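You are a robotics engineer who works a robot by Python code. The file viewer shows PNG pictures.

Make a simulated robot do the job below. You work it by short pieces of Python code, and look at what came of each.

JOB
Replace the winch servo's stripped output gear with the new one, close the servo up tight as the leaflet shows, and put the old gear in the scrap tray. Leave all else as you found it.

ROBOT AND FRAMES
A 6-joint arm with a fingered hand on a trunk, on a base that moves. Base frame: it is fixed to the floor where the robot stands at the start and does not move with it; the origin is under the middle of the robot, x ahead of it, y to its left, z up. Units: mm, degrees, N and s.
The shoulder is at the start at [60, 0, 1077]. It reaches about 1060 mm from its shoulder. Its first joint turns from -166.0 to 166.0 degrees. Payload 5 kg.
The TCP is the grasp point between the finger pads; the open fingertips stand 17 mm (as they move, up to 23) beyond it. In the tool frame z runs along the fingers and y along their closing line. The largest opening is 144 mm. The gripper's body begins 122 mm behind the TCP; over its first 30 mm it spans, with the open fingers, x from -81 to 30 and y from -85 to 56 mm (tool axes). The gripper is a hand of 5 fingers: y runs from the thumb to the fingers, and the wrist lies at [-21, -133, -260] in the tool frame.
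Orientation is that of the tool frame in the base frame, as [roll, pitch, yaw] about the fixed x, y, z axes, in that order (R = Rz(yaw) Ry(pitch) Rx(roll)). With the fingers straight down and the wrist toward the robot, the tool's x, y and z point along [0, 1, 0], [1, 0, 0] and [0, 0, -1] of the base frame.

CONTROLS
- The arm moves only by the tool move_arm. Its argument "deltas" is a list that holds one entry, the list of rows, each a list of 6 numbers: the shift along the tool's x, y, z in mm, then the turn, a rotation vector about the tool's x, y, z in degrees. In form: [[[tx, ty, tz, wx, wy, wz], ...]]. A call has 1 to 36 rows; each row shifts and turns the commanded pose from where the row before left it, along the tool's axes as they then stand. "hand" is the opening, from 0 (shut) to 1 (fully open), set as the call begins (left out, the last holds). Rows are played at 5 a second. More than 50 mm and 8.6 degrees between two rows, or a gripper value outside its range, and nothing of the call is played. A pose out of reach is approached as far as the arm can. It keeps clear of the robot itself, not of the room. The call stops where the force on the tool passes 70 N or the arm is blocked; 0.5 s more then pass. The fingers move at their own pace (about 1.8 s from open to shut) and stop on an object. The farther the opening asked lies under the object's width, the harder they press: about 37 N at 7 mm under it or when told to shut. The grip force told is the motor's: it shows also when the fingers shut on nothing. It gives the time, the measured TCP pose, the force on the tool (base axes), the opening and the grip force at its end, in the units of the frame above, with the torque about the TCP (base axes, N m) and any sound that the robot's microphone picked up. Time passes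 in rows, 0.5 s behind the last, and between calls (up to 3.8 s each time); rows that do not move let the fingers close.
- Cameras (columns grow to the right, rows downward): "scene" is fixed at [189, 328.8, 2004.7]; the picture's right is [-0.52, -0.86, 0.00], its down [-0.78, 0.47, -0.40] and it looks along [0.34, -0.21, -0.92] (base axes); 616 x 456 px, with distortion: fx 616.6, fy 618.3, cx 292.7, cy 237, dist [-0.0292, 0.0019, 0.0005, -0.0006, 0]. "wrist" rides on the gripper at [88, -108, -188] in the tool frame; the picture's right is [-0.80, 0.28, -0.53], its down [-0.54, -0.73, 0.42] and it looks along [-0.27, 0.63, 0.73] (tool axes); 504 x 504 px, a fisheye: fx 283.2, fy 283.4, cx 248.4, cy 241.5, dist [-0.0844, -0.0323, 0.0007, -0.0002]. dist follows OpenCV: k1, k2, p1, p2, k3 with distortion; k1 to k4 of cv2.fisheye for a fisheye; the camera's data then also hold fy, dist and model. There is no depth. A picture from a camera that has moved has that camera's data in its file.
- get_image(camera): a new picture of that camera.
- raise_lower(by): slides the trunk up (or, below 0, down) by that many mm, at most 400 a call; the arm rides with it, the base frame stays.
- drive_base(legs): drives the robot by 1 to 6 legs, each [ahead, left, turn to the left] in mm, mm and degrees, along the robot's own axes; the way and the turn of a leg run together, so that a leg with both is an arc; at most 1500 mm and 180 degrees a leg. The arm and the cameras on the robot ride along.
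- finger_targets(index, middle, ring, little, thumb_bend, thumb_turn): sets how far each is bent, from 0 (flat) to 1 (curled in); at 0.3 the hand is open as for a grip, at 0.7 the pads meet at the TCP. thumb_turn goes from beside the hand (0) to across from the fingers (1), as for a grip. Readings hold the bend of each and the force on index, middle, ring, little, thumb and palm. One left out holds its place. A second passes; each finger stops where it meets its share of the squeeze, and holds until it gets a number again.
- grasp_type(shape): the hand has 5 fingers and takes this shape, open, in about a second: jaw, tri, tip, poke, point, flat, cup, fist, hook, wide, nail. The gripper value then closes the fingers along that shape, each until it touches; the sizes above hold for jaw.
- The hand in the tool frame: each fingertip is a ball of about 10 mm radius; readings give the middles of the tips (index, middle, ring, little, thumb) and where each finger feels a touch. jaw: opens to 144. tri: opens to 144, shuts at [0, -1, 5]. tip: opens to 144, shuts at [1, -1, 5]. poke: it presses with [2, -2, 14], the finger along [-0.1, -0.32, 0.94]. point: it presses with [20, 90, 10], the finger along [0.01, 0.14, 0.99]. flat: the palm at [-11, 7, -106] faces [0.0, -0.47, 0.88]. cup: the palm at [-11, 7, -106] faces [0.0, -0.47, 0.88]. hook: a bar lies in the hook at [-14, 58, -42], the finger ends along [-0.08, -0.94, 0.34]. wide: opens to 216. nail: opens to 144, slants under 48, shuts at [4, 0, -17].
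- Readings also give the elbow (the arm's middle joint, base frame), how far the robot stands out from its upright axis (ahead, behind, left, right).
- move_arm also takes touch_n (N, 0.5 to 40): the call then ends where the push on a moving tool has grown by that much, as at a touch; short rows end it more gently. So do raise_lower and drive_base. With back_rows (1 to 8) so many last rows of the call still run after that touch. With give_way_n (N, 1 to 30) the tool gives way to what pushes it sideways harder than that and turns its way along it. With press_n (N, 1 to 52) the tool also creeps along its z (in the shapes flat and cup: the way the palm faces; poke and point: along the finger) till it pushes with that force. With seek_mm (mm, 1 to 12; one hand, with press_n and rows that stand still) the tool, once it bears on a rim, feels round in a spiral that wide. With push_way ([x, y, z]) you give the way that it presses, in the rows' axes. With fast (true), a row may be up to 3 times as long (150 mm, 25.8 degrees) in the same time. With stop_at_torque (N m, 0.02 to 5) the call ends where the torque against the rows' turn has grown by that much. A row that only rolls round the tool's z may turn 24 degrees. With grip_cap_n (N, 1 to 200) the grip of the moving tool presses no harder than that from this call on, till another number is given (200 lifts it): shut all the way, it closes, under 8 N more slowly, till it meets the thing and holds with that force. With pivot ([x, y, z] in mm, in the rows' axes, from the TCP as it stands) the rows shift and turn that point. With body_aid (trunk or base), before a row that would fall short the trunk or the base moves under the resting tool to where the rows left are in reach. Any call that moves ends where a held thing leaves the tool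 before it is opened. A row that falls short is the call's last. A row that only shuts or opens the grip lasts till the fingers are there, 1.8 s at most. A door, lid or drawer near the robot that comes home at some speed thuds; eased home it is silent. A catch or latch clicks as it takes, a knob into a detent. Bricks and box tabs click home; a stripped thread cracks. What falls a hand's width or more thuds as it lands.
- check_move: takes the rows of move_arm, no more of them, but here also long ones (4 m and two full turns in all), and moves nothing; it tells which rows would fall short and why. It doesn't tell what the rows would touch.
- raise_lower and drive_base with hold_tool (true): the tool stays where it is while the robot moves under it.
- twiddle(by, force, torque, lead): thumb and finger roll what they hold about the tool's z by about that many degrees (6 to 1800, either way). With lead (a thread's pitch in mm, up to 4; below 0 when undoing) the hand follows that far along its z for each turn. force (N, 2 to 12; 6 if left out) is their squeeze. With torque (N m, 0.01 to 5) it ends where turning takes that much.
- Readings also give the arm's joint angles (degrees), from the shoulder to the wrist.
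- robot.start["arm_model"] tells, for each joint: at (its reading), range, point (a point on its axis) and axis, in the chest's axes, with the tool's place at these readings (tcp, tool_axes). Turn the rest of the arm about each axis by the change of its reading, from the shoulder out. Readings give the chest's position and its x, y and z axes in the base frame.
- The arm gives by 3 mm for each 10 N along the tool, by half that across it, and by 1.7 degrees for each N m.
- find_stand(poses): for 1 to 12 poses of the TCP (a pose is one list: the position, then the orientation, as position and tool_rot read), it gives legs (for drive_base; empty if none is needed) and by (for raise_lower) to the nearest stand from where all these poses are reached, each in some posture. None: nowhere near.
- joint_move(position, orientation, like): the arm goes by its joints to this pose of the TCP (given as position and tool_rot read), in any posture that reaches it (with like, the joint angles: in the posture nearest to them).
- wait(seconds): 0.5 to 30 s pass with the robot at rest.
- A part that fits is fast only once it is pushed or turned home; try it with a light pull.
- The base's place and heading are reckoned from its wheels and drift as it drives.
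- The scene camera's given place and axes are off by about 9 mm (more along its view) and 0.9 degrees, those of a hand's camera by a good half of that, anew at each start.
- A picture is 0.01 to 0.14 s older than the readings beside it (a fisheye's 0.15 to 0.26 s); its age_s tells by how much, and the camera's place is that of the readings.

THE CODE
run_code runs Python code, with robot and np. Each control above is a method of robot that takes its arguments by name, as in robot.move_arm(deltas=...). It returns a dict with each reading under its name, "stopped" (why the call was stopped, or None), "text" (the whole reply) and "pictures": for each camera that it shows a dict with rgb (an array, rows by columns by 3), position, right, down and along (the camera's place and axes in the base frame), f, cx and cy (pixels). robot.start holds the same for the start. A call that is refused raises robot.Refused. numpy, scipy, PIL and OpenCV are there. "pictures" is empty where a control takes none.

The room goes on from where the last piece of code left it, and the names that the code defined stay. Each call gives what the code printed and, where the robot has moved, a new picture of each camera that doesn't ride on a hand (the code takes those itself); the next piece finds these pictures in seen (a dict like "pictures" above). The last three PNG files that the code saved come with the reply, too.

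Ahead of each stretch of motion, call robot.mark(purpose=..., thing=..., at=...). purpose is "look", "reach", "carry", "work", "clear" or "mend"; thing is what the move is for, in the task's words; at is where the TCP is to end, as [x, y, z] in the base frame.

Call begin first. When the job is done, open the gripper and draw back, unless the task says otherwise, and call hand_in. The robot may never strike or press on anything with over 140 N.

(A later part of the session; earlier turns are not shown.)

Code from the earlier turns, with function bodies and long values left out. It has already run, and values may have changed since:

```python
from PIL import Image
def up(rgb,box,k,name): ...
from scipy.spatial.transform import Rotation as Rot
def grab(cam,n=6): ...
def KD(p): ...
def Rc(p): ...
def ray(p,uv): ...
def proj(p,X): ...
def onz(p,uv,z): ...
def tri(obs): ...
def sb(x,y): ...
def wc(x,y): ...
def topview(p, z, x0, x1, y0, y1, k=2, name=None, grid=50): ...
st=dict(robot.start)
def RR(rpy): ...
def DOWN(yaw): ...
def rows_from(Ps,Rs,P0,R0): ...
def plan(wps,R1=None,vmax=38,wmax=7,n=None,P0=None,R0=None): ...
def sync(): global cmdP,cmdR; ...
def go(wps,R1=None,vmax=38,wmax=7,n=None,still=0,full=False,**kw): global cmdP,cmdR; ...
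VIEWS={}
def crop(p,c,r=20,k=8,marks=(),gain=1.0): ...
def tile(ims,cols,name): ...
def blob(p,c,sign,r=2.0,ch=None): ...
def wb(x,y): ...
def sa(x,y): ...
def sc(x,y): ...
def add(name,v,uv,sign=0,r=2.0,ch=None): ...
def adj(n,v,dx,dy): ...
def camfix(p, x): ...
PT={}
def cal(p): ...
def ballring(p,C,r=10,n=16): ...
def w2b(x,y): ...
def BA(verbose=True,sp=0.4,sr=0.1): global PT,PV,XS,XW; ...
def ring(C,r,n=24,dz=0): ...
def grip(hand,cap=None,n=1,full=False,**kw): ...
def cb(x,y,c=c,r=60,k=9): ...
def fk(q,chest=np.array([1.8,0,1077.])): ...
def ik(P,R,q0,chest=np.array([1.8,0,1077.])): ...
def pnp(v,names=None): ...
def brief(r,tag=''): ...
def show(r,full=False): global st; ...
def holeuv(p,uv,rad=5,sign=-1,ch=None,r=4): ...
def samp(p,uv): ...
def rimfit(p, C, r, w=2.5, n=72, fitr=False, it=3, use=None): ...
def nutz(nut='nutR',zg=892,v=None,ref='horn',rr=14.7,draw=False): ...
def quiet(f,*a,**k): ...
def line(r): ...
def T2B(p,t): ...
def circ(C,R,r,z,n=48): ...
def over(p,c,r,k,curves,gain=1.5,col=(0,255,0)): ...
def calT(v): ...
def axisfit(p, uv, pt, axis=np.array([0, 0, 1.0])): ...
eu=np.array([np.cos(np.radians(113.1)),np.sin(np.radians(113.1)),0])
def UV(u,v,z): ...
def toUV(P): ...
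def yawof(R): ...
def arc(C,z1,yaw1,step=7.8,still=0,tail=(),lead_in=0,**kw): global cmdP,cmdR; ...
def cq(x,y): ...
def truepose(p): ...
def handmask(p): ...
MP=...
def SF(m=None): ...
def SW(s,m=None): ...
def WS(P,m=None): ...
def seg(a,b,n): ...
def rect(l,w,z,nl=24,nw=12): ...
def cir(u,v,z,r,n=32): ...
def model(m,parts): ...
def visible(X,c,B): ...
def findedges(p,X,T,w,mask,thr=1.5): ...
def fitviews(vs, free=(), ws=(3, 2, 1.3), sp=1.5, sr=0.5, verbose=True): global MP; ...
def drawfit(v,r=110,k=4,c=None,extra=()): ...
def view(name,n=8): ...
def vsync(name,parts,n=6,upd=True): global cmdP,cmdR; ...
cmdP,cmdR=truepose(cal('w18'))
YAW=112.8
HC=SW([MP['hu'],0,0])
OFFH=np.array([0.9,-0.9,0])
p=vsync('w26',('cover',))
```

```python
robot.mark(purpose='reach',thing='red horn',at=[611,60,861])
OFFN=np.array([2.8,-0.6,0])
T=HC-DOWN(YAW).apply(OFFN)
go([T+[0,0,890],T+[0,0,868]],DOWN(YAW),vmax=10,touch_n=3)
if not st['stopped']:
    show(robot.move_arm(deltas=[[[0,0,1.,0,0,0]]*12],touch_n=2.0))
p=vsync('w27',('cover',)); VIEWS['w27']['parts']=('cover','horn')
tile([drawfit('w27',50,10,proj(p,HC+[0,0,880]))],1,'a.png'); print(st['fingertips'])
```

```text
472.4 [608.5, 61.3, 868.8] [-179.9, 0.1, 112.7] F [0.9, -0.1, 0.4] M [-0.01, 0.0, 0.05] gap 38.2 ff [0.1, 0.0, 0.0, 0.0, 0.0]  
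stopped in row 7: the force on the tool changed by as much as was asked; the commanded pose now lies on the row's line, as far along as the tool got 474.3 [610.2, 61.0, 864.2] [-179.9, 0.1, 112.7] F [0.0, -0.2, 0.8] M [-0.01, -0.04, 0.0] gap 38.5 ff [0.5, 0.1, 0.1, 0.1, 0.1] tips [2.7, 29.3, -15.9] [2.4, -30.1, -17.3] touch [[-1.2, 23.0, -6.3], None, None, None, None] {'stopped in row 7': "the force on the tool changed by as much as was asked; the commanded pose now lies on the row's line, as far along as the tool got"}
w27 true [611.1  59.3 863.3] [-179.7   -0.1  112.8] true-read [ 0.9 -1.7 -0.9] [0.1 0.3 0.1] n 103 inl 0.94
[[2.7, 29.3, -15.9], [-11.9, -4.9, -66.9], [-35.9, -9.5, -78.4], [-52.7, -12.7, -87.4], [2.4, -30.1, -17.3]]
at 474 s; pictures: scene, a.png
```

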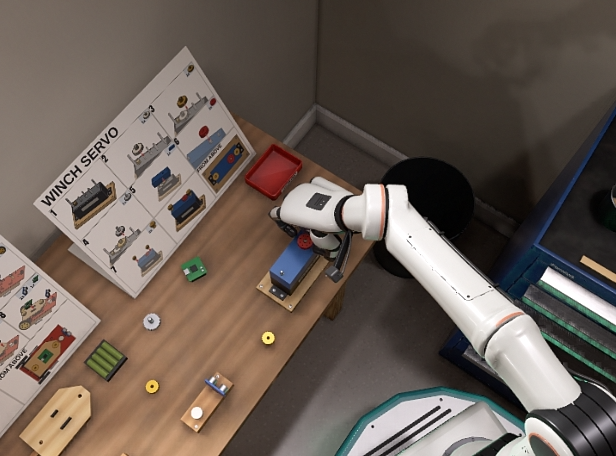

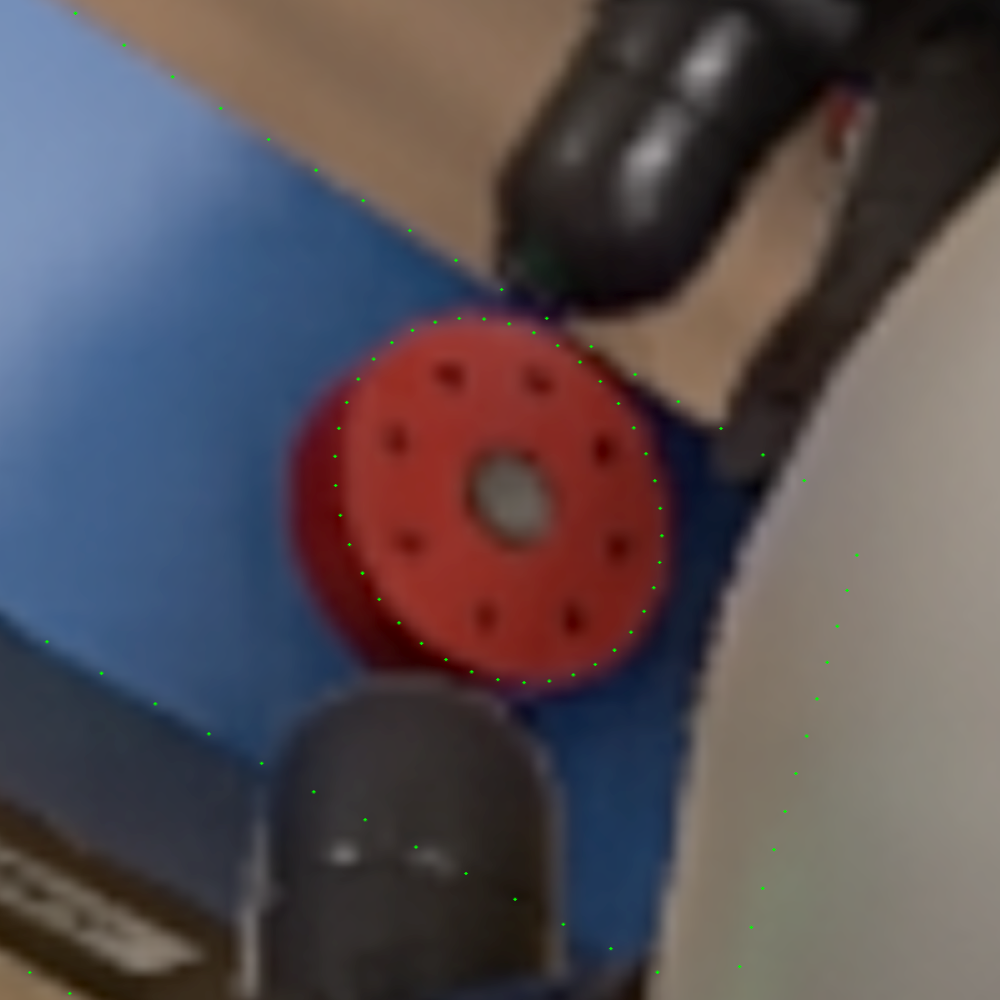

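```python
show(robot.move_arm(deltas=[[[0.]*6]*4],press_n=3))
show(robot.move_arm(deltas=[[[0.]*6]*5],press_n=3,hand=0,grip_cap_n=5))
p=vsync('w28',('cover',)); VIEWS['w28']['parts']=('cover','horn')
tile([drawfit('w28',50,10,proj(p,HC+[0,0,880]))],1,'a.png')
```

```text
475.6 [609.8, 61.6, 861.9] [180.0, 0.2, 112.7] F [1.03, 0.56, 2.25] M [-0.04, 0.0, 0.0] gap 38.3 ff [2.1, 0.1, 0.0, 0.1, 1.1] tips [3.3, 28.4, -15.5] [2.8, -30.1, -17.4] touch [[-3.4, 22.9, -7.1], None, None, None, [-3.1, -20.7, -6.5]] 
 477.1 [610.6, 60.7, 862.7] [179.8, 0.3, 112.6] F [1.78, 0.05, 3.06] M [0.05, 0.04, -0.02] gap 35.9 ff [5.0, 0.0, 0.0, 0.0, 2.1] tips [3.3, 28.4, -15.5] [3.4, -25.5, -17.8] touch [[-3.1, 22.6, -7.1], None, None, None, [2.8, -21.5, -12.9]] 
w28 true [611.6  59.8 862.5] [-179.9    0.1  112.8] true-read [ 1.  -0.9 -0.2] [0.1 0.4 0.2] n 104 inl 0.95
at 477 s; pictures: scene, a.png
```

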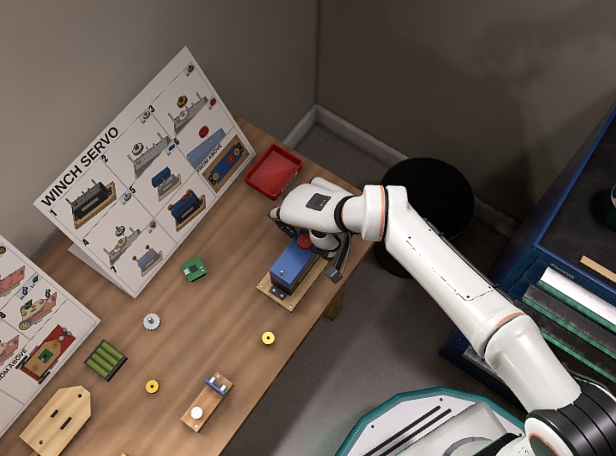

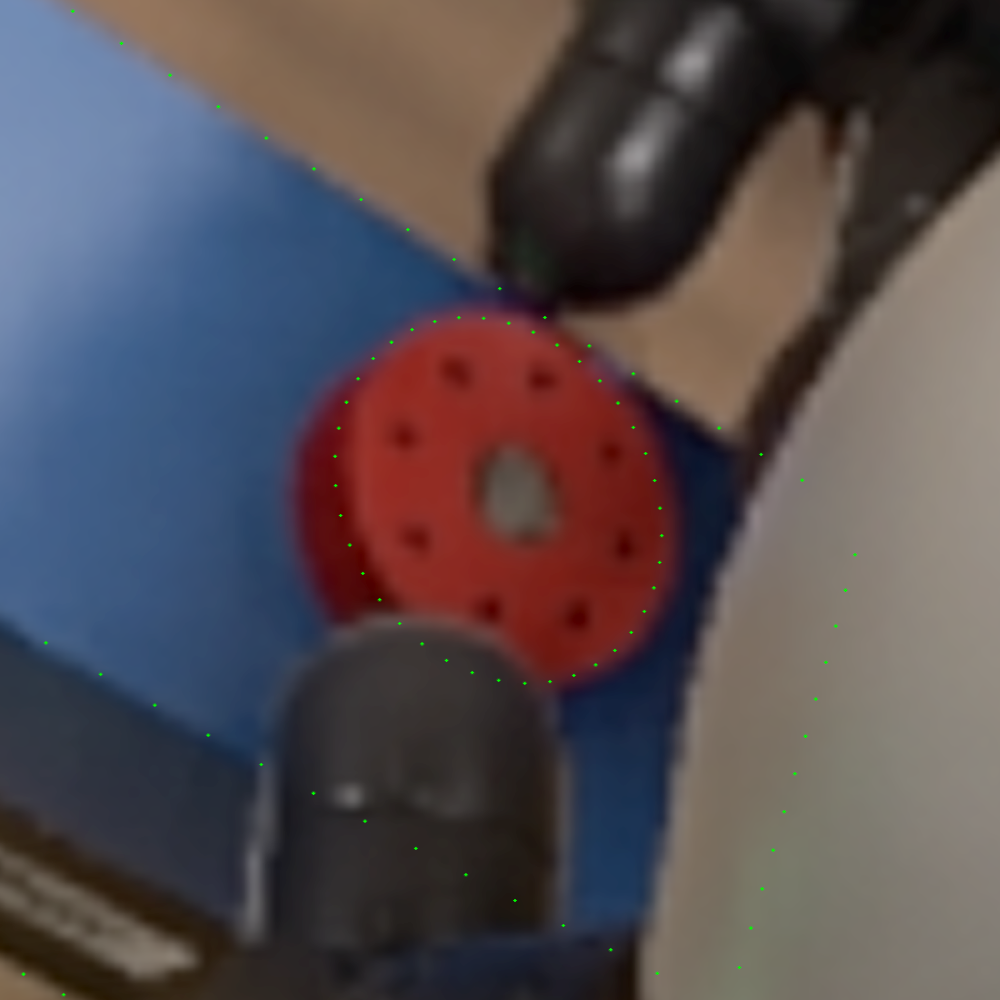

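```python
go([cmdP+[0,0,1.2]],n=2,still=5,hand=0,grip_cap_n=6)
p=vsync('w29',('cover',)); VIEWS['w29']['parts']=('cover','horn')
tile([drawfit('w29',50,10,proj(p,HC+[0,0,880]))],1,'a.png')
```

```text
stopped in row 4: the held thing left the tool; the commanded pose is now the measured one 478.3 [611.8, 60.1, 863.0] [179.9, 0.3, 112.7] F [3.38, 2.03, 1.42] M [-0.01, -0.04, 0.04] gap 34.0 ff [4.9, 0.1, 0.1, 0.1, 2.3] tips [3.0, 28.0, -16.1] [2.9, -24.6, -19.4] touch [[-1.9, 22.5, -5.7], None, None, None, [4.5, -16.0, -18.0]] {'stopped in row 4': 'the held thing left the tool; the commanded pose is now the measured one'}
w29 true [612.1  59.9 862.6] [180.    0.1 113. ] true-read [ 0.3 -0.2 -0.4] [0.1 0.1 0.3] n 109 inl 0.94
at 479 s; pictures: scene, a.png
```

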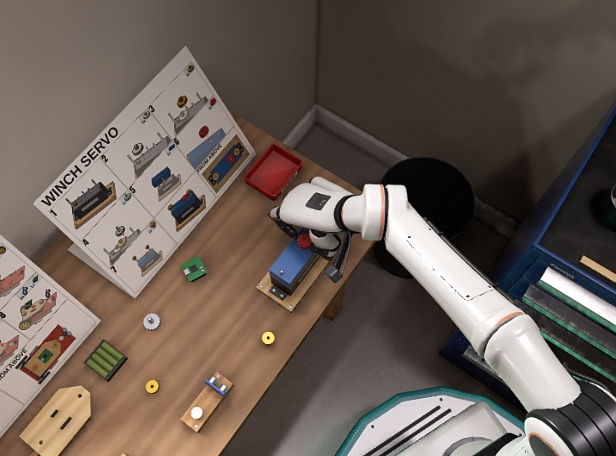

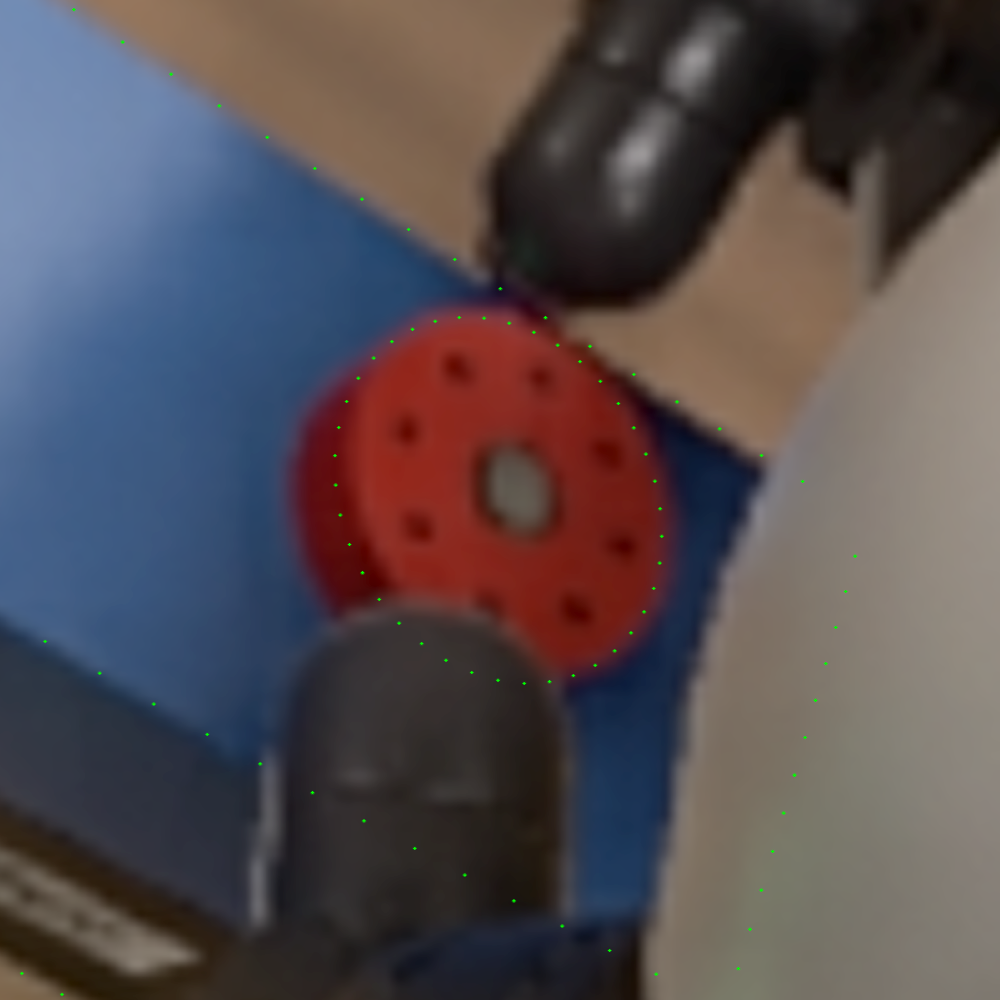

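```python
def tilt(rv,piv,n=2,still=0,**kw):
    global cmdP,cmdR
    c=cmdP+cmdR.apply(piv); Rs=[cmdR*Rot.from_rotvec(np.array(rv,float)*(i+1)/n,degrees=True) for i in range(n)]; Ps=[c-R.apply(piv) for R in Rs]
    r=show(robot.move_arm(deltas=[rows_from(Ps,Rs,cmdP,cmdR)+[[0.]*6]*still],**kw))
    if r['stopped']: sync()
    else: cmdP,cmdR=Ps[-1],Rs[-1]
    return r
tilt([-2.2,0,0],np.array([3,-16,-18.]),still=6,hand=0,grip_cap_n=6)
p=vsync('w30',('cover',)); VIEWS['w30']['parts']=('cover','horn')
tile([drawfit('w30',50,10,proj(p,HC+[0,0,880]))],1,'a.png')
```

```text
483.1 [611.5, 60.7, 865.1] [177.7, 0.2, 112.7] F [-0.18, 0.03, 0.45] M [-0.04, 0.01, -0.04] gap 25.7 ff [3.8, 0.0, 0.0, 0.0, 3.9] tips [3.4, 23.6, -16.9] [3.1, -23.1, -17.4] touch [[4.0, 14.4, -13.3], None, None, None, [3.3, -13.1, -17.0]] 
w30 true [612.   60.4 862.4] [177.6   0.1 113. ] true-read [ 0.5 -0.3 -2.7] [ 0.2 -0.   0.3] n 108 inl 0.94
at 483 s; pictures: scene, a.png
```

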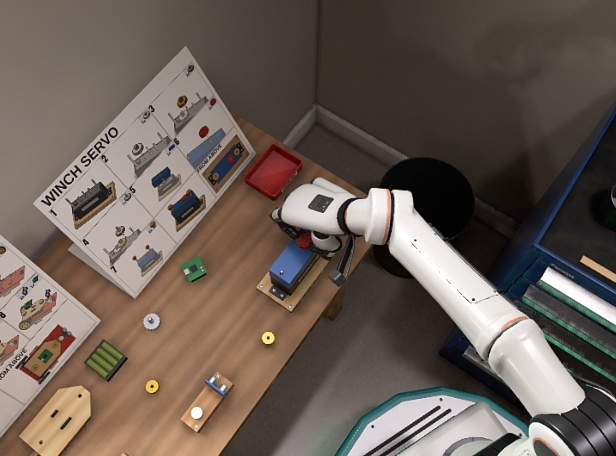

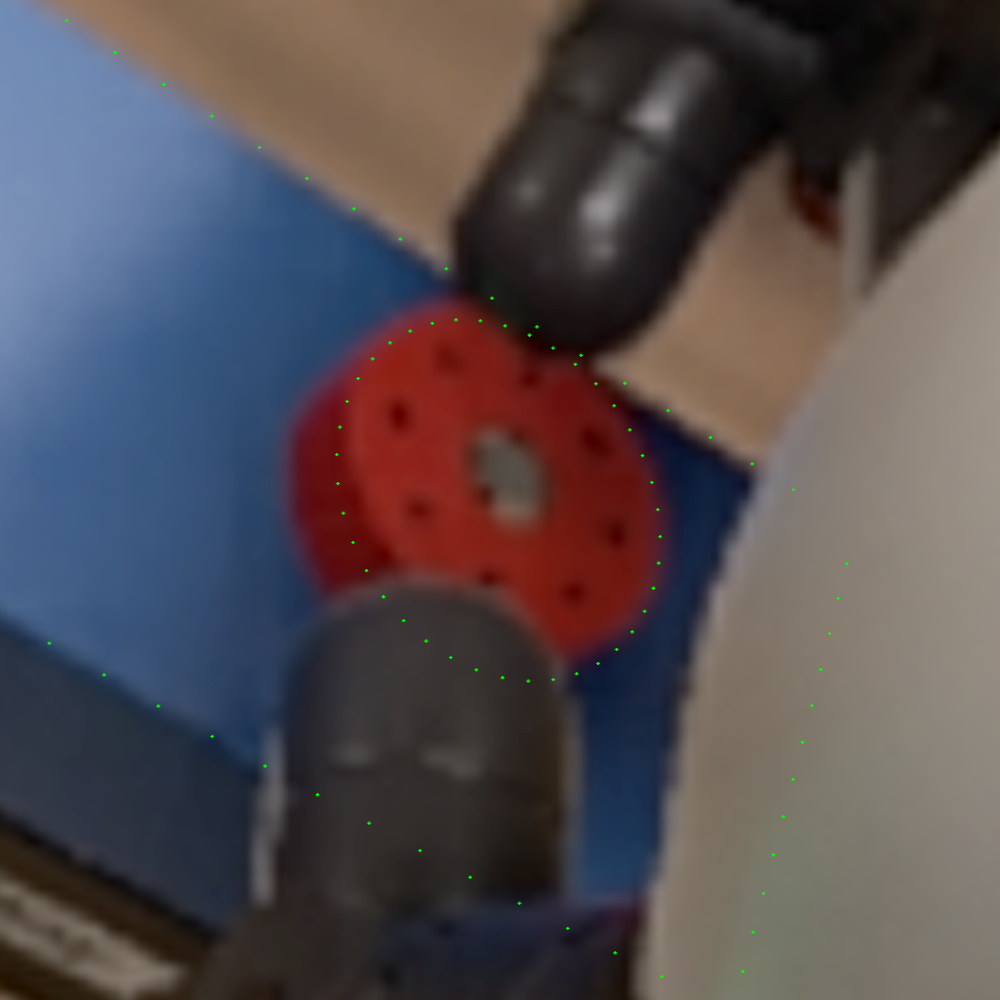

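```python
robot.mark(purpose='work',thing='red horn',at=[612,60,885])
go([cmdP+[0,0,7]],n=5,still=2,touch_n=5)
p=vsync('w31',('coverbox',),upd=False); VIEWS['w31']['parts']=('cover','horn')
tile([drawfit('w31',90,4,proj(p,SW([5,0,860]))),drawfit('w31',45,8,proj(p,HC+[0,0,885]))],2,'a.png')
```

```text
484.7 [612.2, 58.8, 871.3] [177.7, 0.2, 112.7] F [-0.28, 0.27, 0.11] M [-0.03, 0.02, 0.0] gap 25.0 ff [3.7, 0.1, 0.1, 0.1, 4.3] tips [3.0, 22.1, -16.4] [3.1, -23.1, -17.4] touch [[3.0, 15.0, -12.4], None, None, None, [4.2, -13.4, -15.8]] 
w31 true [611.6  60.5 870.2] [177.8   0.3 112.9] true-read [-0.6  1.7 -1.1] [-0.1  0.1  0.2] n 66 inl 0.95
at 485 s; pictures: scene, a.png
```

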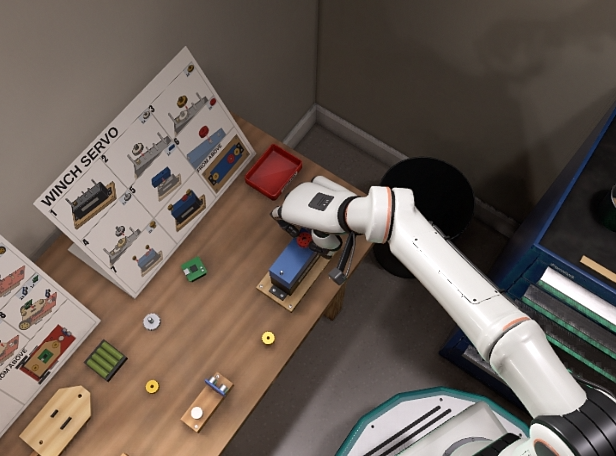

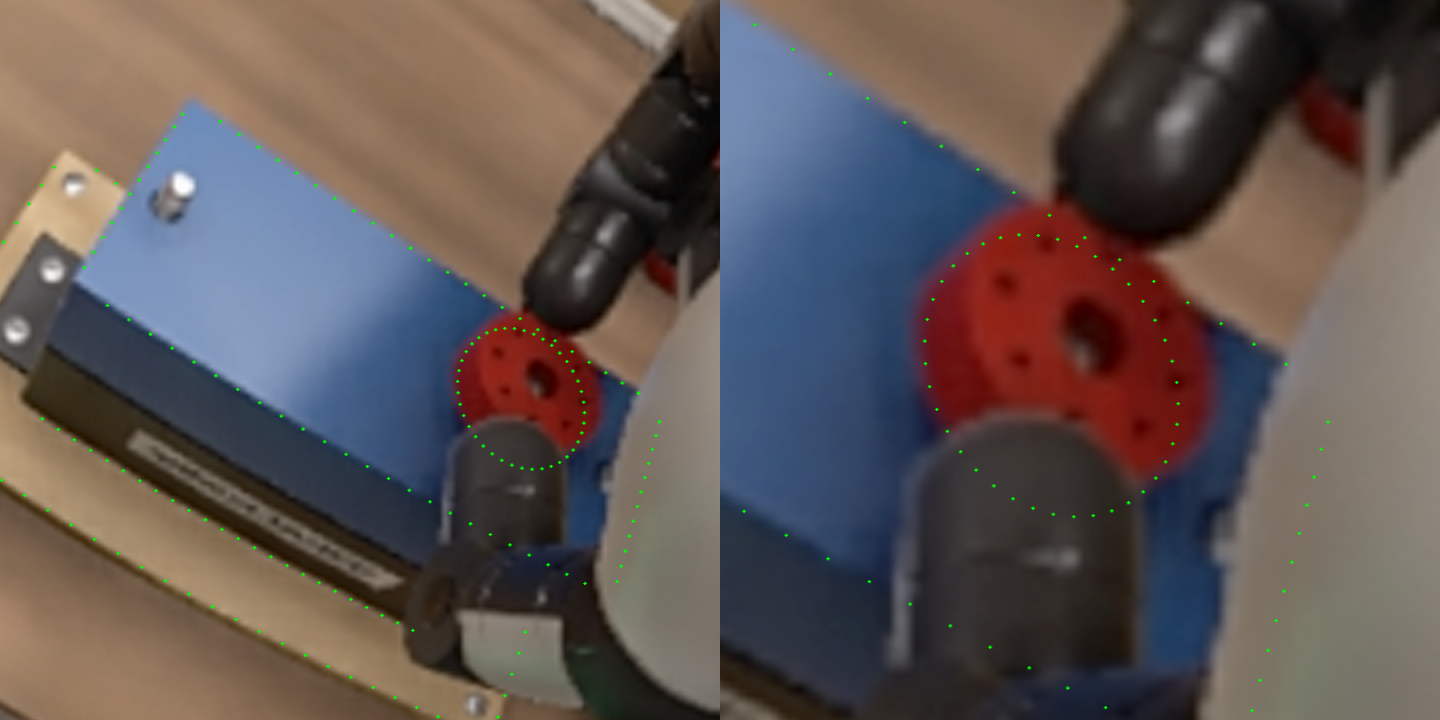

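```python
for n,a,b in [('trayFL',sb(578,272),wc(296,377)),('trayFR',sb(687,132),wc(361,287)),('trayBR',sb(573,58),wc(288,246)),('trayBL',sb(462,190),wc(215,318))]:
    X,res=tri([(cal('S'),a),(cal('w13'),b)]); PT[n]=X; print(n,X,toUV(X),res)
SPOT_H=UV(-290,640,0)
robot.mark(purpose='carry',thing='red horn',at=list(SPOT_H+[0,0,776]))
go([cmdP+[0,0,14]],n=3)
go([cmdP+[0,0,12]-14*eu,UV(-262,625,890),SPOT_H+[0,0,840],SPOT_H+[0,0,788]],vmax=20)
W=view('w32'); p=calT(W); Image.fromarray(crop(p,proj(p,np.array([0,0,-10.])),70,7,gain=1.4)).save('a.png')
```

```text
trayFL [765.8  43.2 784.2] [-260.7  721.4  784.2] [array([0.4, 0.9]), array([-0.5, -1.3])]
trayFR [802.9 -48.6 804.2] [-359.7  719.5  804.2] [array([-0.2, -0.3]), array([0.2, 0.4])]
trayBR [878.9 -21.1 799. ] [-364.2  800.1  799. ] [array([0.3, 0.3]), array([-0.3, -0.3])]
trayBL [845.   71.5 784.7] [-265.8  805.3  784.7] [array([0.4, 0.4]), array([-0.5, -0.5])]
 485.6 [611.5, 59.9, 884.8] [177.7, 0.2, 112.7] F [-0.4, 0.2, 0.3] M [0.02, -0.01, -0.02] gap 25.0 ff [3.8, 0.0, 0.0, 0.1, 4.3] tips [3.0, 22.1, -16.4] [3.1, -23.1, -17.4] touch [[3.7, 15.2, -12.8], None, None, None, [4.2, -13.7, -16.2]] 
 489.2 [702.0, -16.6, 790.0] [177.8, 0.2, 112.7] F [0.3, 0.4, -0.5] M [0.02, 0.02, -0.01] gap 24.2 ff [4.4, 0.1, 0.0, 0.1, 3.9] tips [3.6, 22.6, -17.3] [2.8, -21.3, -18.1] touch [[0.0, 14.7, -8.0], None, None, None, [2.6, -12.8, -15.1]]
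at 489 s; pictures: scene, a.png
```

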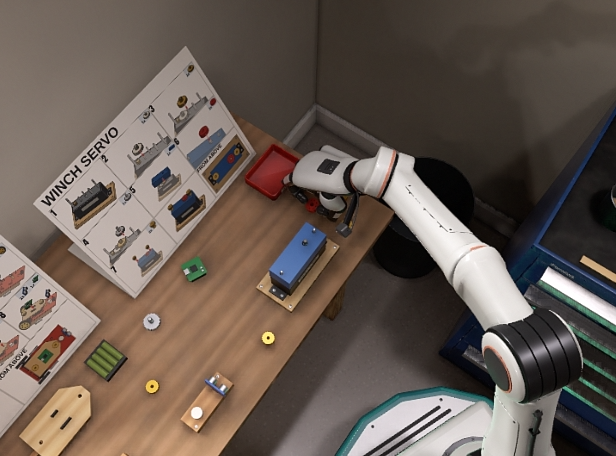

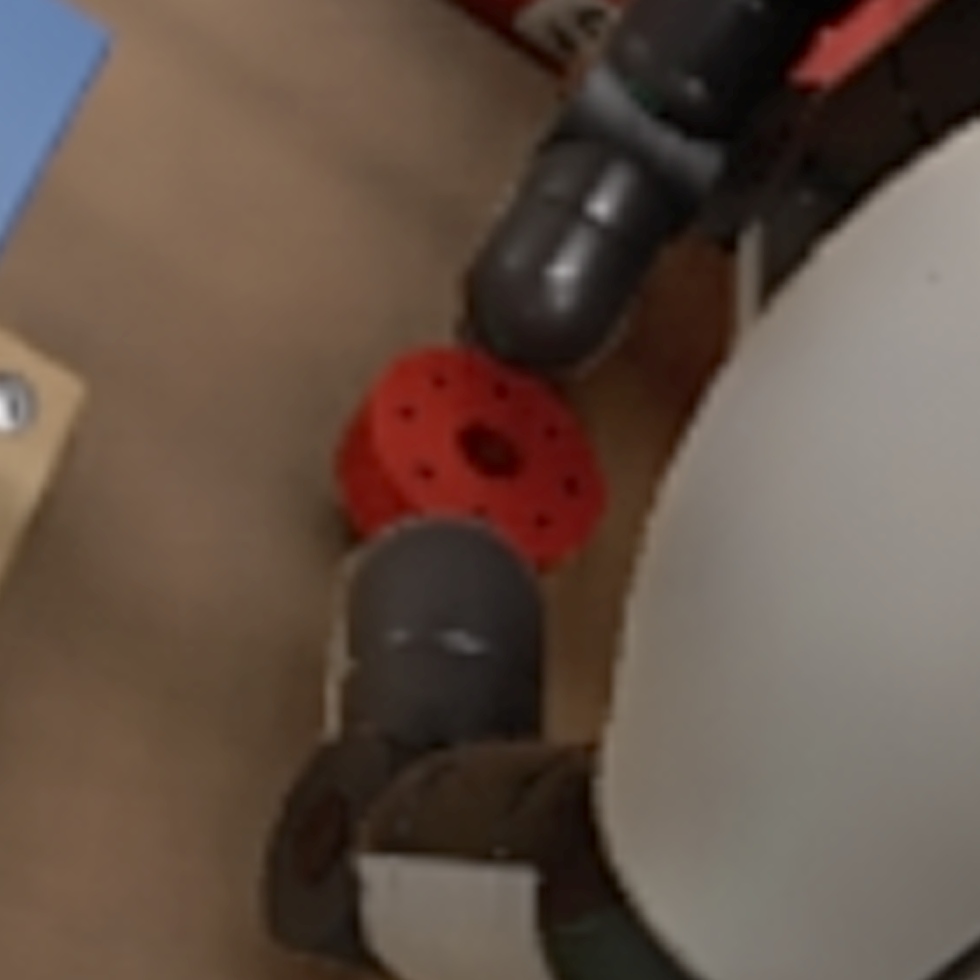

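```python
r=go([SPOT_H+[0,0,771]],n=12,touch_n=1.5)
robot.mark(purpose='clear',thing='red horn',at=list(SPOT_H+[0,0,820]))
grip(0.29,None,3)
W=view('w33'); p=calT(W); Image.fromarray(crop(p,proj(p,np.array([0,0,-10.])),70,7,gain=1.4)).save('a.png'); print(st['fingertips'])
```

```text
stopped in row 9: the force on the tool changed by as much as was asked; the commanded pose now lies on the row's line, as far along as the tool got 491.6 [700.8, -16.3, 778.0] [177.7, 0.2, 112.7] F [0.6, 0.8, 0.6] M [0.0, -0.03, -0.01] gap 24.2 ff [5.2, 0.1, 0.0, 0.1, 4.1] tips [3.6, 22.6, -17.3] [3.5, -23.7, -18.0] touch [[0.3, 15.6, -9.8], None, None, None, [2.6, -13.9, -14.6]] {'stopped in row 9': "the force on the tool changed by as much as was asked; the commanded pose now lies on the row's line, as far along as the tool got"}
 493.4 [701.3, -17.0, 777.7] [177.8, 0.2, 112.7] F [0.24, 0.13, 0.4] M [0.02, 0.02, -0.02] gap 41.0 ff [0.0, 0.0, 0.0, 0.0, 0.3]  
[[2.9, 30.7, -16.2], [-12.3, -4.7, -67.1], [-35.6, -11.4, -79.0], [-51.5, -10.8, -87.6], [1.6, -31.5, -18.2]]
at 493 s; pictures: scene, a.png
```

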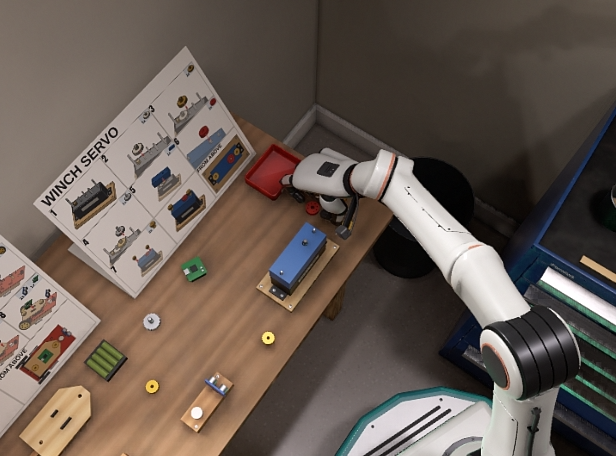

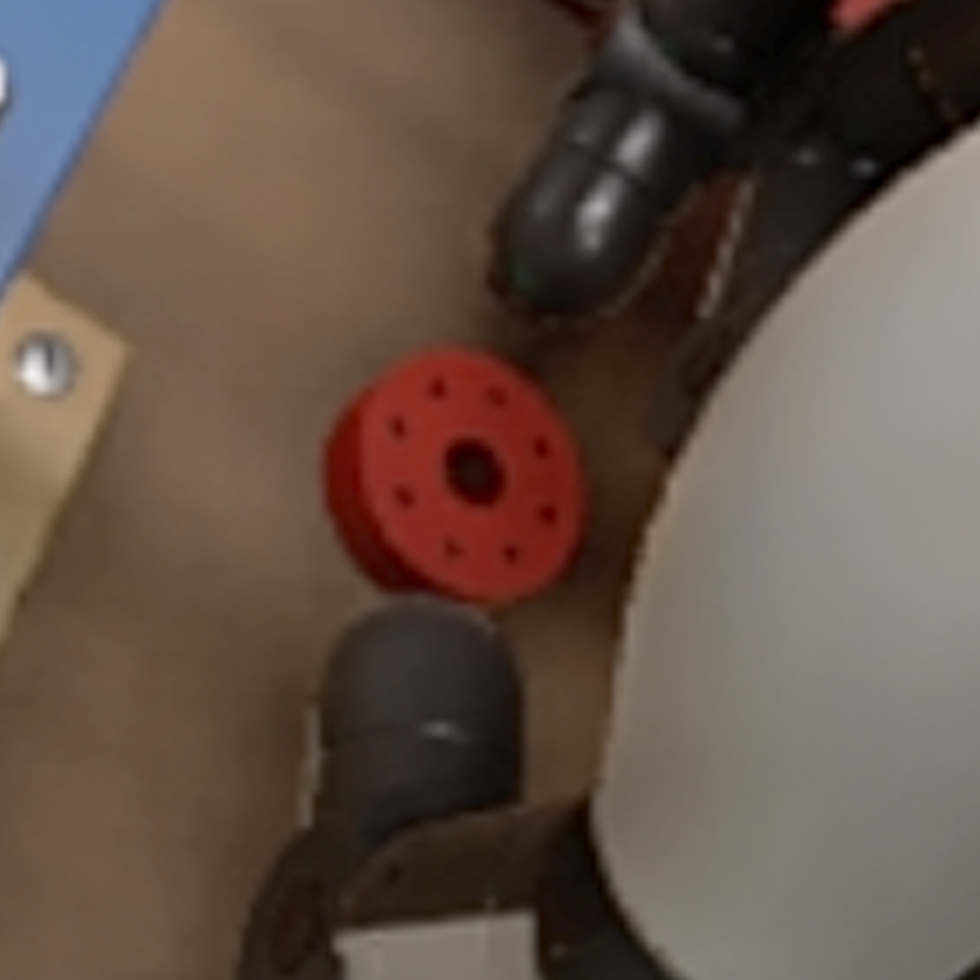

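```python
PLACE_H=(cmdP.copy(),cmdR)
robot.mark(purpose='reach',thing='blue cover',at=[600,84,863])
CC=SW([0,0,0])
go([cmdP+[0,0,50],UV(-275,628,885),UV(-215,602,915),CC+[0,0,908]],DOWN(YAW),vmax=30)
show(robot.grasp_type(shape='tri')); print(st['fingertips'])
p=vsync('w34',('cover',))
tile([drawfit('w34',130,4)],1,'a.png')
```

```text
496.4 [601.5, 82.9, 908.1] [179.5, 0.1, 112.7] F [0.3, 1.4, 0.0] M [0.0, -0.02, -0.01] gap 41.0 ff [0.0, 0.0, 0.0, 0.0, 0.0]  
 497.3 [601.5, 82.9, 908.0] [179.5, 0.0, 112.8] F [-0.6, -1.0, -0.3] M [-0.01, 0.04, 0.03] gap 133.9 ff [0.1, 0.0, 0.1, 0.0, 0.0]  
[[11.8, 79.1, 4.9], [-12.4, 74.5, 5.6], [-35.6, -11.4, -79.0], [-51.2, -12.0, -87.2], [1.4, -81.0, 3.4]]
w34 true [600.9  83.1 906.9] [179.3  -0.1 112.9] true-read [-0.6  0.2 -1.1] [ 0.2 -0.1  0.1] n 111 inl 0.93
at 498 s; pictures: scene, a.png
```

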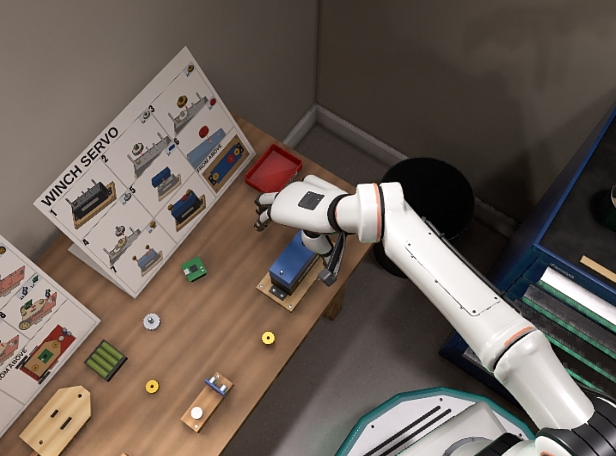

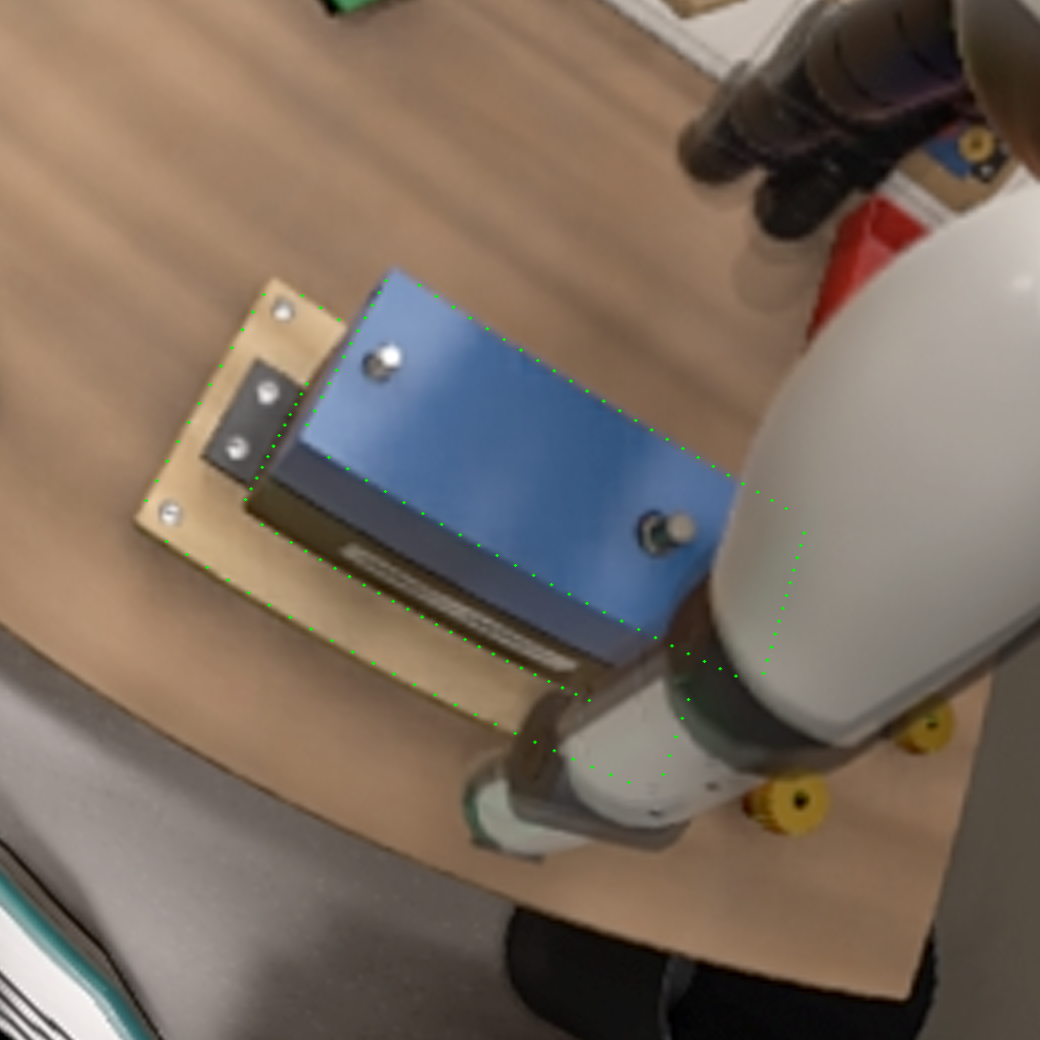

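```python
for v in('w4','w2','w13','w18'):
    p=cal(v); s=1 if v=='w13' else -1
    zs=np.arange(825,862,.25); X=np.array([[SW([u,s*MP['cw'],z]) for u in np.linspace(-30,50,20)] for z in zs]); I=samp(p,proj(p,X.reshape(-1,3)).reshape(len(zs),20,2)).mean(1)
    g=np.gradient(I[:,2]-I[:,0]*.5); print(v,'cover bottom',zs[g.argmax()])
sl=[]
for v in('w13','w14','w18','w22','w25','w31','w34'):
    p=cal(v)
    for s in(1,-1):
        uv=proj(p,SW([s*54.5,0,878])); 
        if not handmask(VIEWS[v])[int(uv[1]),int(uv[0])] and not(s==1 and v in('w13','w14')): sl.append((v,s,holeuv(p,uv,sign=1,r=4)))
tile([crop(cal(v),uv,10,9,[uv]) for v,s,uv in sl],6,'b.png')
for v,s,uv in sl: print(v,s,WS(axisfit(cal(v),uv,SW([s*54.5,0,878]))))
OFFC=np.array([0.5,-1.0,0])
go([CC-DOWN(YAW).apply(OFFC)+[0,0,862]],DOWN(YAW),vmax=12,hand=0.46,touch_n=5)
if not st['stopped']:
    grip(0,12,4,True)
p=vsync('w35',('cover',),upd=False)
tile([drawfit('w35',130,4)],1,'a.png')
```

```text
w4 cover bottom 832.75
w2 cover bottom 834.75
w13 cover bottom 836.75
w18 cover bottom 834.75
w13 -1 [-54.8   0.8 878.4]
w14 -1 [-54.    0.  879.4]
w18 1 [ 54.7  -0.  879.4]
w22 1 [ 54.3  -0.  879.7]
w25 1 [ 54.4  -0.  880.2]
w31 1 [ 54.9   0.  879.3]
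w34 1 [ 54.4  -0.  878.4]
 502.7 [600.3, 85.7, 864.3] [-179.6, -0.1, 112.9] F [-1.1, 0.4, 0.0] M [0.02, 0.0, -0.04] gap 65.5 ff [0.0, 0.0, 0.1, 0.1, 0.0]  
time_s: 504.6
position: [600.4, 85.7, 864.4]
tool_rot: [-179.7, -0.1, 112.8]
wrist_force: [-0.1, -0.7, 0.4]
mean force: [-0.06, -0.05, 0.14]
moment: [0.0, -0.02, 0.0]
finger_gap: 44.3
grip_force: 12.3
shape: tri
bend: [0.58, 0.58, 1.0, 1.0, 0.57, 1.0]
finger forces: [5.7, 6.5, 0.0, 0.1, 12.2, 0.0]
fingertips: [[12.1, 31.4, 5.6], [-12.0, 30.6, 5.7], [-35.2, -9.2, -88.9], [-52.3, -8.7, -96.6], [-1.2, -35.4, 4.5]]
touch: [[12.1, 23.8, 5.6], [-11.8, 23.7, 6.3], -, -, [-0.5, -26.0, 3.7]]
joint angles: [-1.8, -1.8, 0.0, 112.2, 10.2, 42.5, -45.4]
elbow: [86.9, 0.7, 1233.0]
joints allow a turn about the tool's z of: [160.0, -100.0]
trunk travel left (down, up): [-287.0, 303.0]
robot x, y, heading: [1.9, -3.1, -0.1]
stands out: [688.0, 319.0, 319.0, 319.0]
chest position: [0.7, 0.6, 877.3]
chest axes: [[1.0, 0.0, -0.0008], [0.0, 1.0, -0.0005], [0.0008, 0.0005, 1.0]]
w35 true [600.   84.3 863.2] [-179.8   -0.1  113.2] true-read [-0.4 -1.4 -1.2] [ 0.1 -0.1  0.4] n 96 inl 0.85
at 505 s; pictures: scene, b.png, a.png
```

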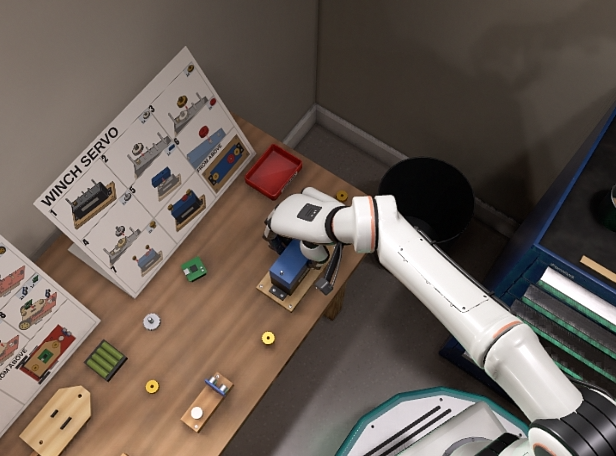

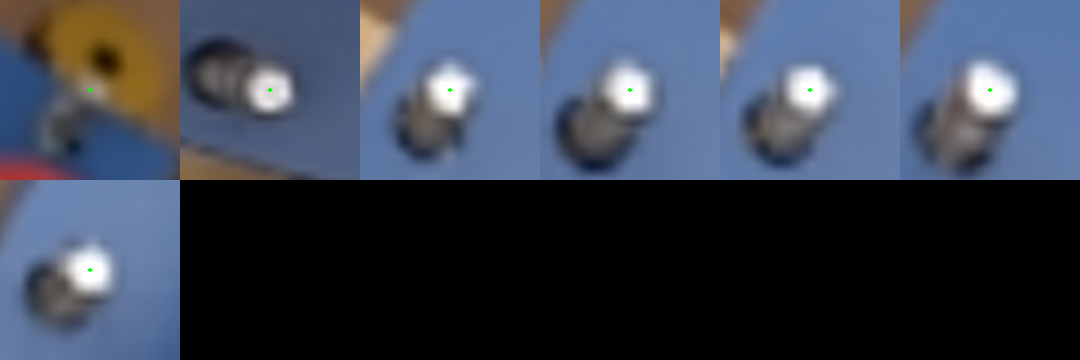

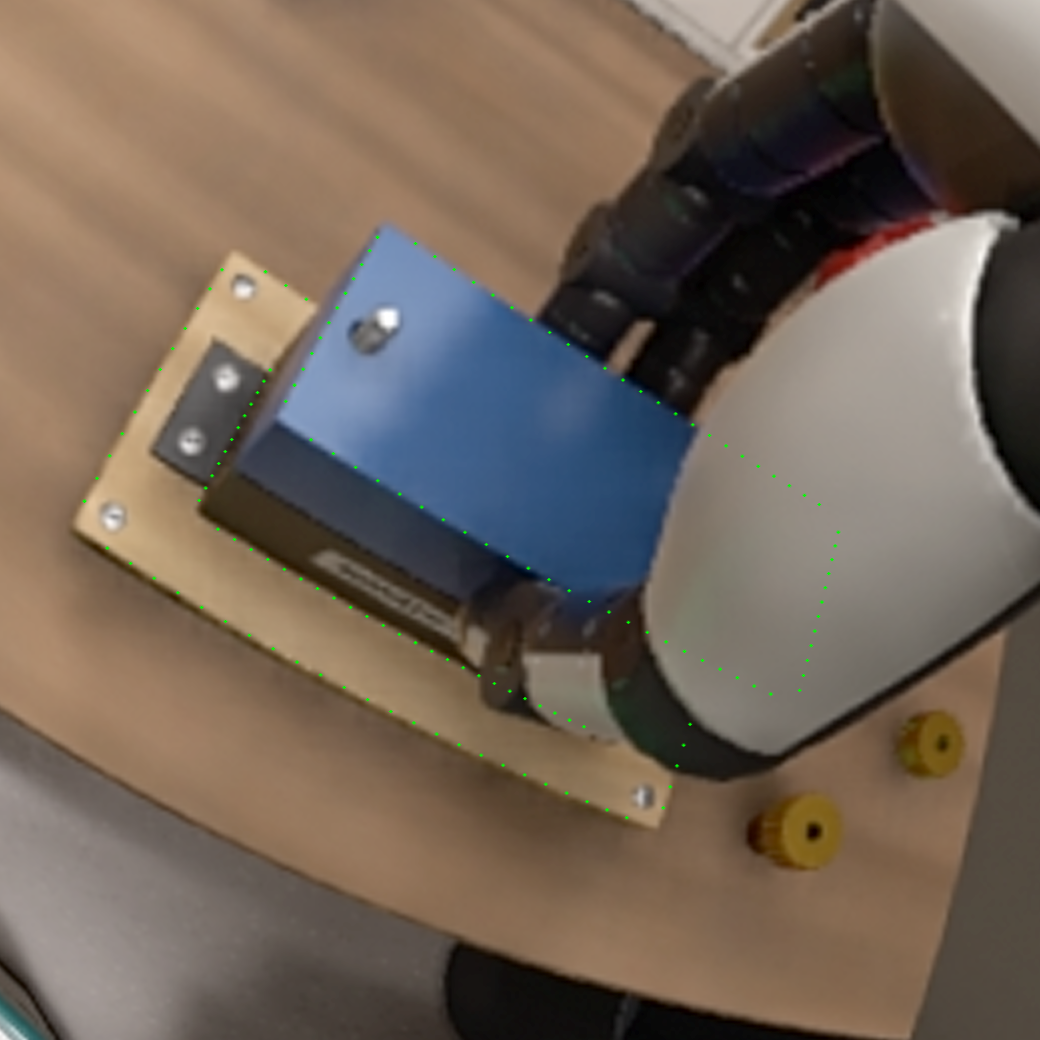

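```python
MP['bz']=835.; MP['sz']=879.4
GRIP_COVER=truepose(cal('w35'))
SPOT_C=UV(35,655,0)
robot.mark(purpose='carry',thing='blue cover',at=list(SPOT_C+[0,0,809]))
go([cmdP+[0,0,62]],vmax=9,touch_n=4)
p=vsync('w36',('coverbox',),upd=False)
tile([drawfit('w36',130,4,proj(p,SW([0,0,860])))],1,'a.png')
```

```text
507.7 [601.7, 84.5, 925.8] [-179.7, 0.0, 112.8] F [0.1, -0.7, -1.2] M [0.0, 0.01, 0.03] gap 43.7 ff [5.9, 6.2, 0.0, 0.0, 12.1] tips [12.1, 31.4, 5.6] [-1.2, -35.4, 4.5] touch [[11.6, 24.0, 6.2], [-11.4, 24.4, 6.1], None, None, [0.4, -26.0, 4.3]] 
w36 true [601.3  84.7 924. ] [-179.4   -0.1  113. ] true-read [-0.4  0.2 -1.8] [-0.   0.3  0.2] n 78 inl 0.87
at 508 s; pictures: scene, a.png
```

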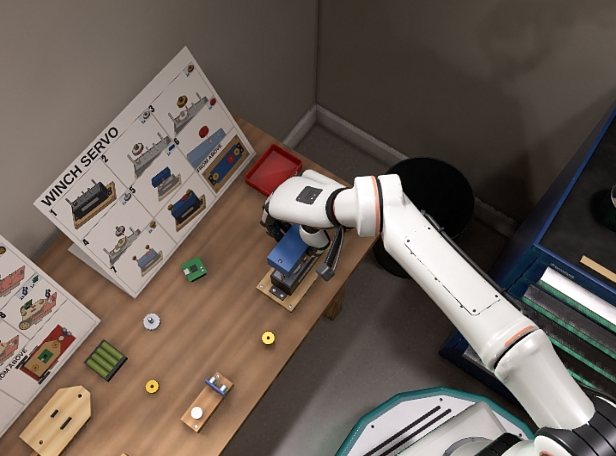

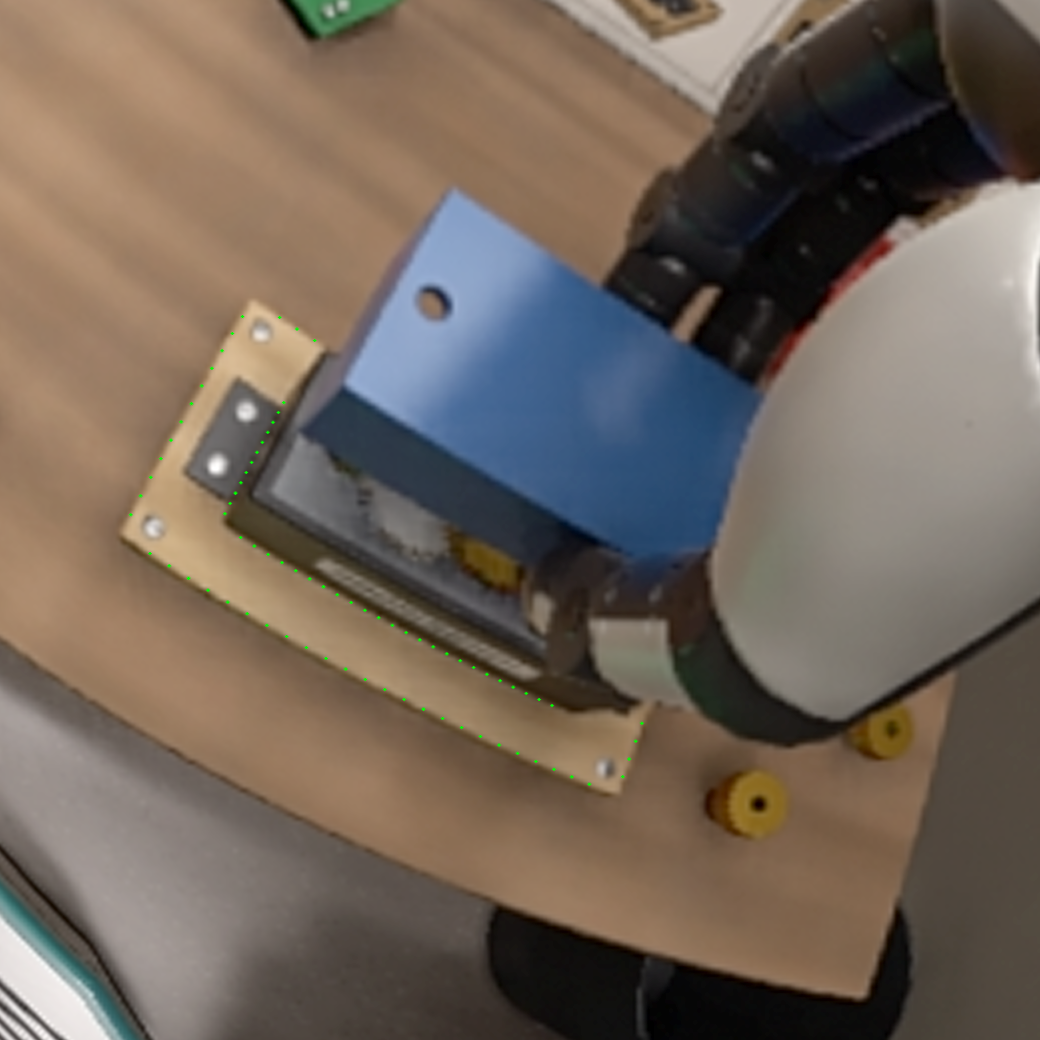

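```python
SPOT_C=UV(15,648,0)
robot.mark(purpose='carry',thing='blue cover',at=list(SPOT_C+[0,0,809]))
go([UV(-90,615,930),UV(-5,643,905),SPOT_C+[0,0,860],SPOT_C+[0,0,818]],DOWN(YAW),vmax=25)
r=go([SPOT_C+[0,0,803]],n=12,touch_n=2.5)
r=go([cmdP+[0,0,-.5]],n=1,still=3)
W=view('w37'); up(W['rgb'],(0,0,504,504),2,'a.png')
```

```text
512.0 [590.8, 267.4, 820.5] [-179.7, -0.1, 112.8] F [0.2, -0.2, -0.9] M [0.0, 0.01, 0.0] gap 43.8 ff [6.0, 6.0, 0.0, 0.0, 12.0] tips [12.1, 31.4, 5.6] [0.9, -35.1, 3.5] touch [[12.0, 23.4, 6.1], [-12.3, 22.5, 6.5], None, None, [1.4, -26.4, 4.1]] 
stopped in row 10: the force on the tool changed by as much as was asked; the commanded pose now lies on the row's line, as far along as the tool got 514.5 [590.2, 268.6, 807.2] [-179.7, 0.0, 112.8] F [0.5, -0.2, 0.1] M [-0.03, -0.03, -0.01] gap 43.8 ff [5.6, 6.3, 0.0, 0.0, 12.3] tips [11.8, 31.0, 4.9] [0.9, -35.1, 3.5] touch [[12.0, 24.1, 5.8], [-12.2, 22.7, 6.3], None, None, [0.8, -26.7, 4.4]] {'stopped in row 10': "the force on the tool changed by as much as was asked; the commanded pose now lies on the row's line, as far along as the tool got"}
 515.4 [589.9, 268.3, 806.3] [-179.7, 0.0, 112.8] F [0.45, -0.24, 1.44] M [0.01, 0.0, 0.03] gap 43.8 ff [6.0, 6.8, 0.0, 0.1, 12.0] tips [11.8, 31.0, 4.9] [0.9, -35.1, 3.5] touch [[11.8, 23.5, 5.1], [-12.1, 23.4, 6.3], None, None, [0.8, -25.9, 3.7]]
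at 515 s; pictures: scene, a.png
```

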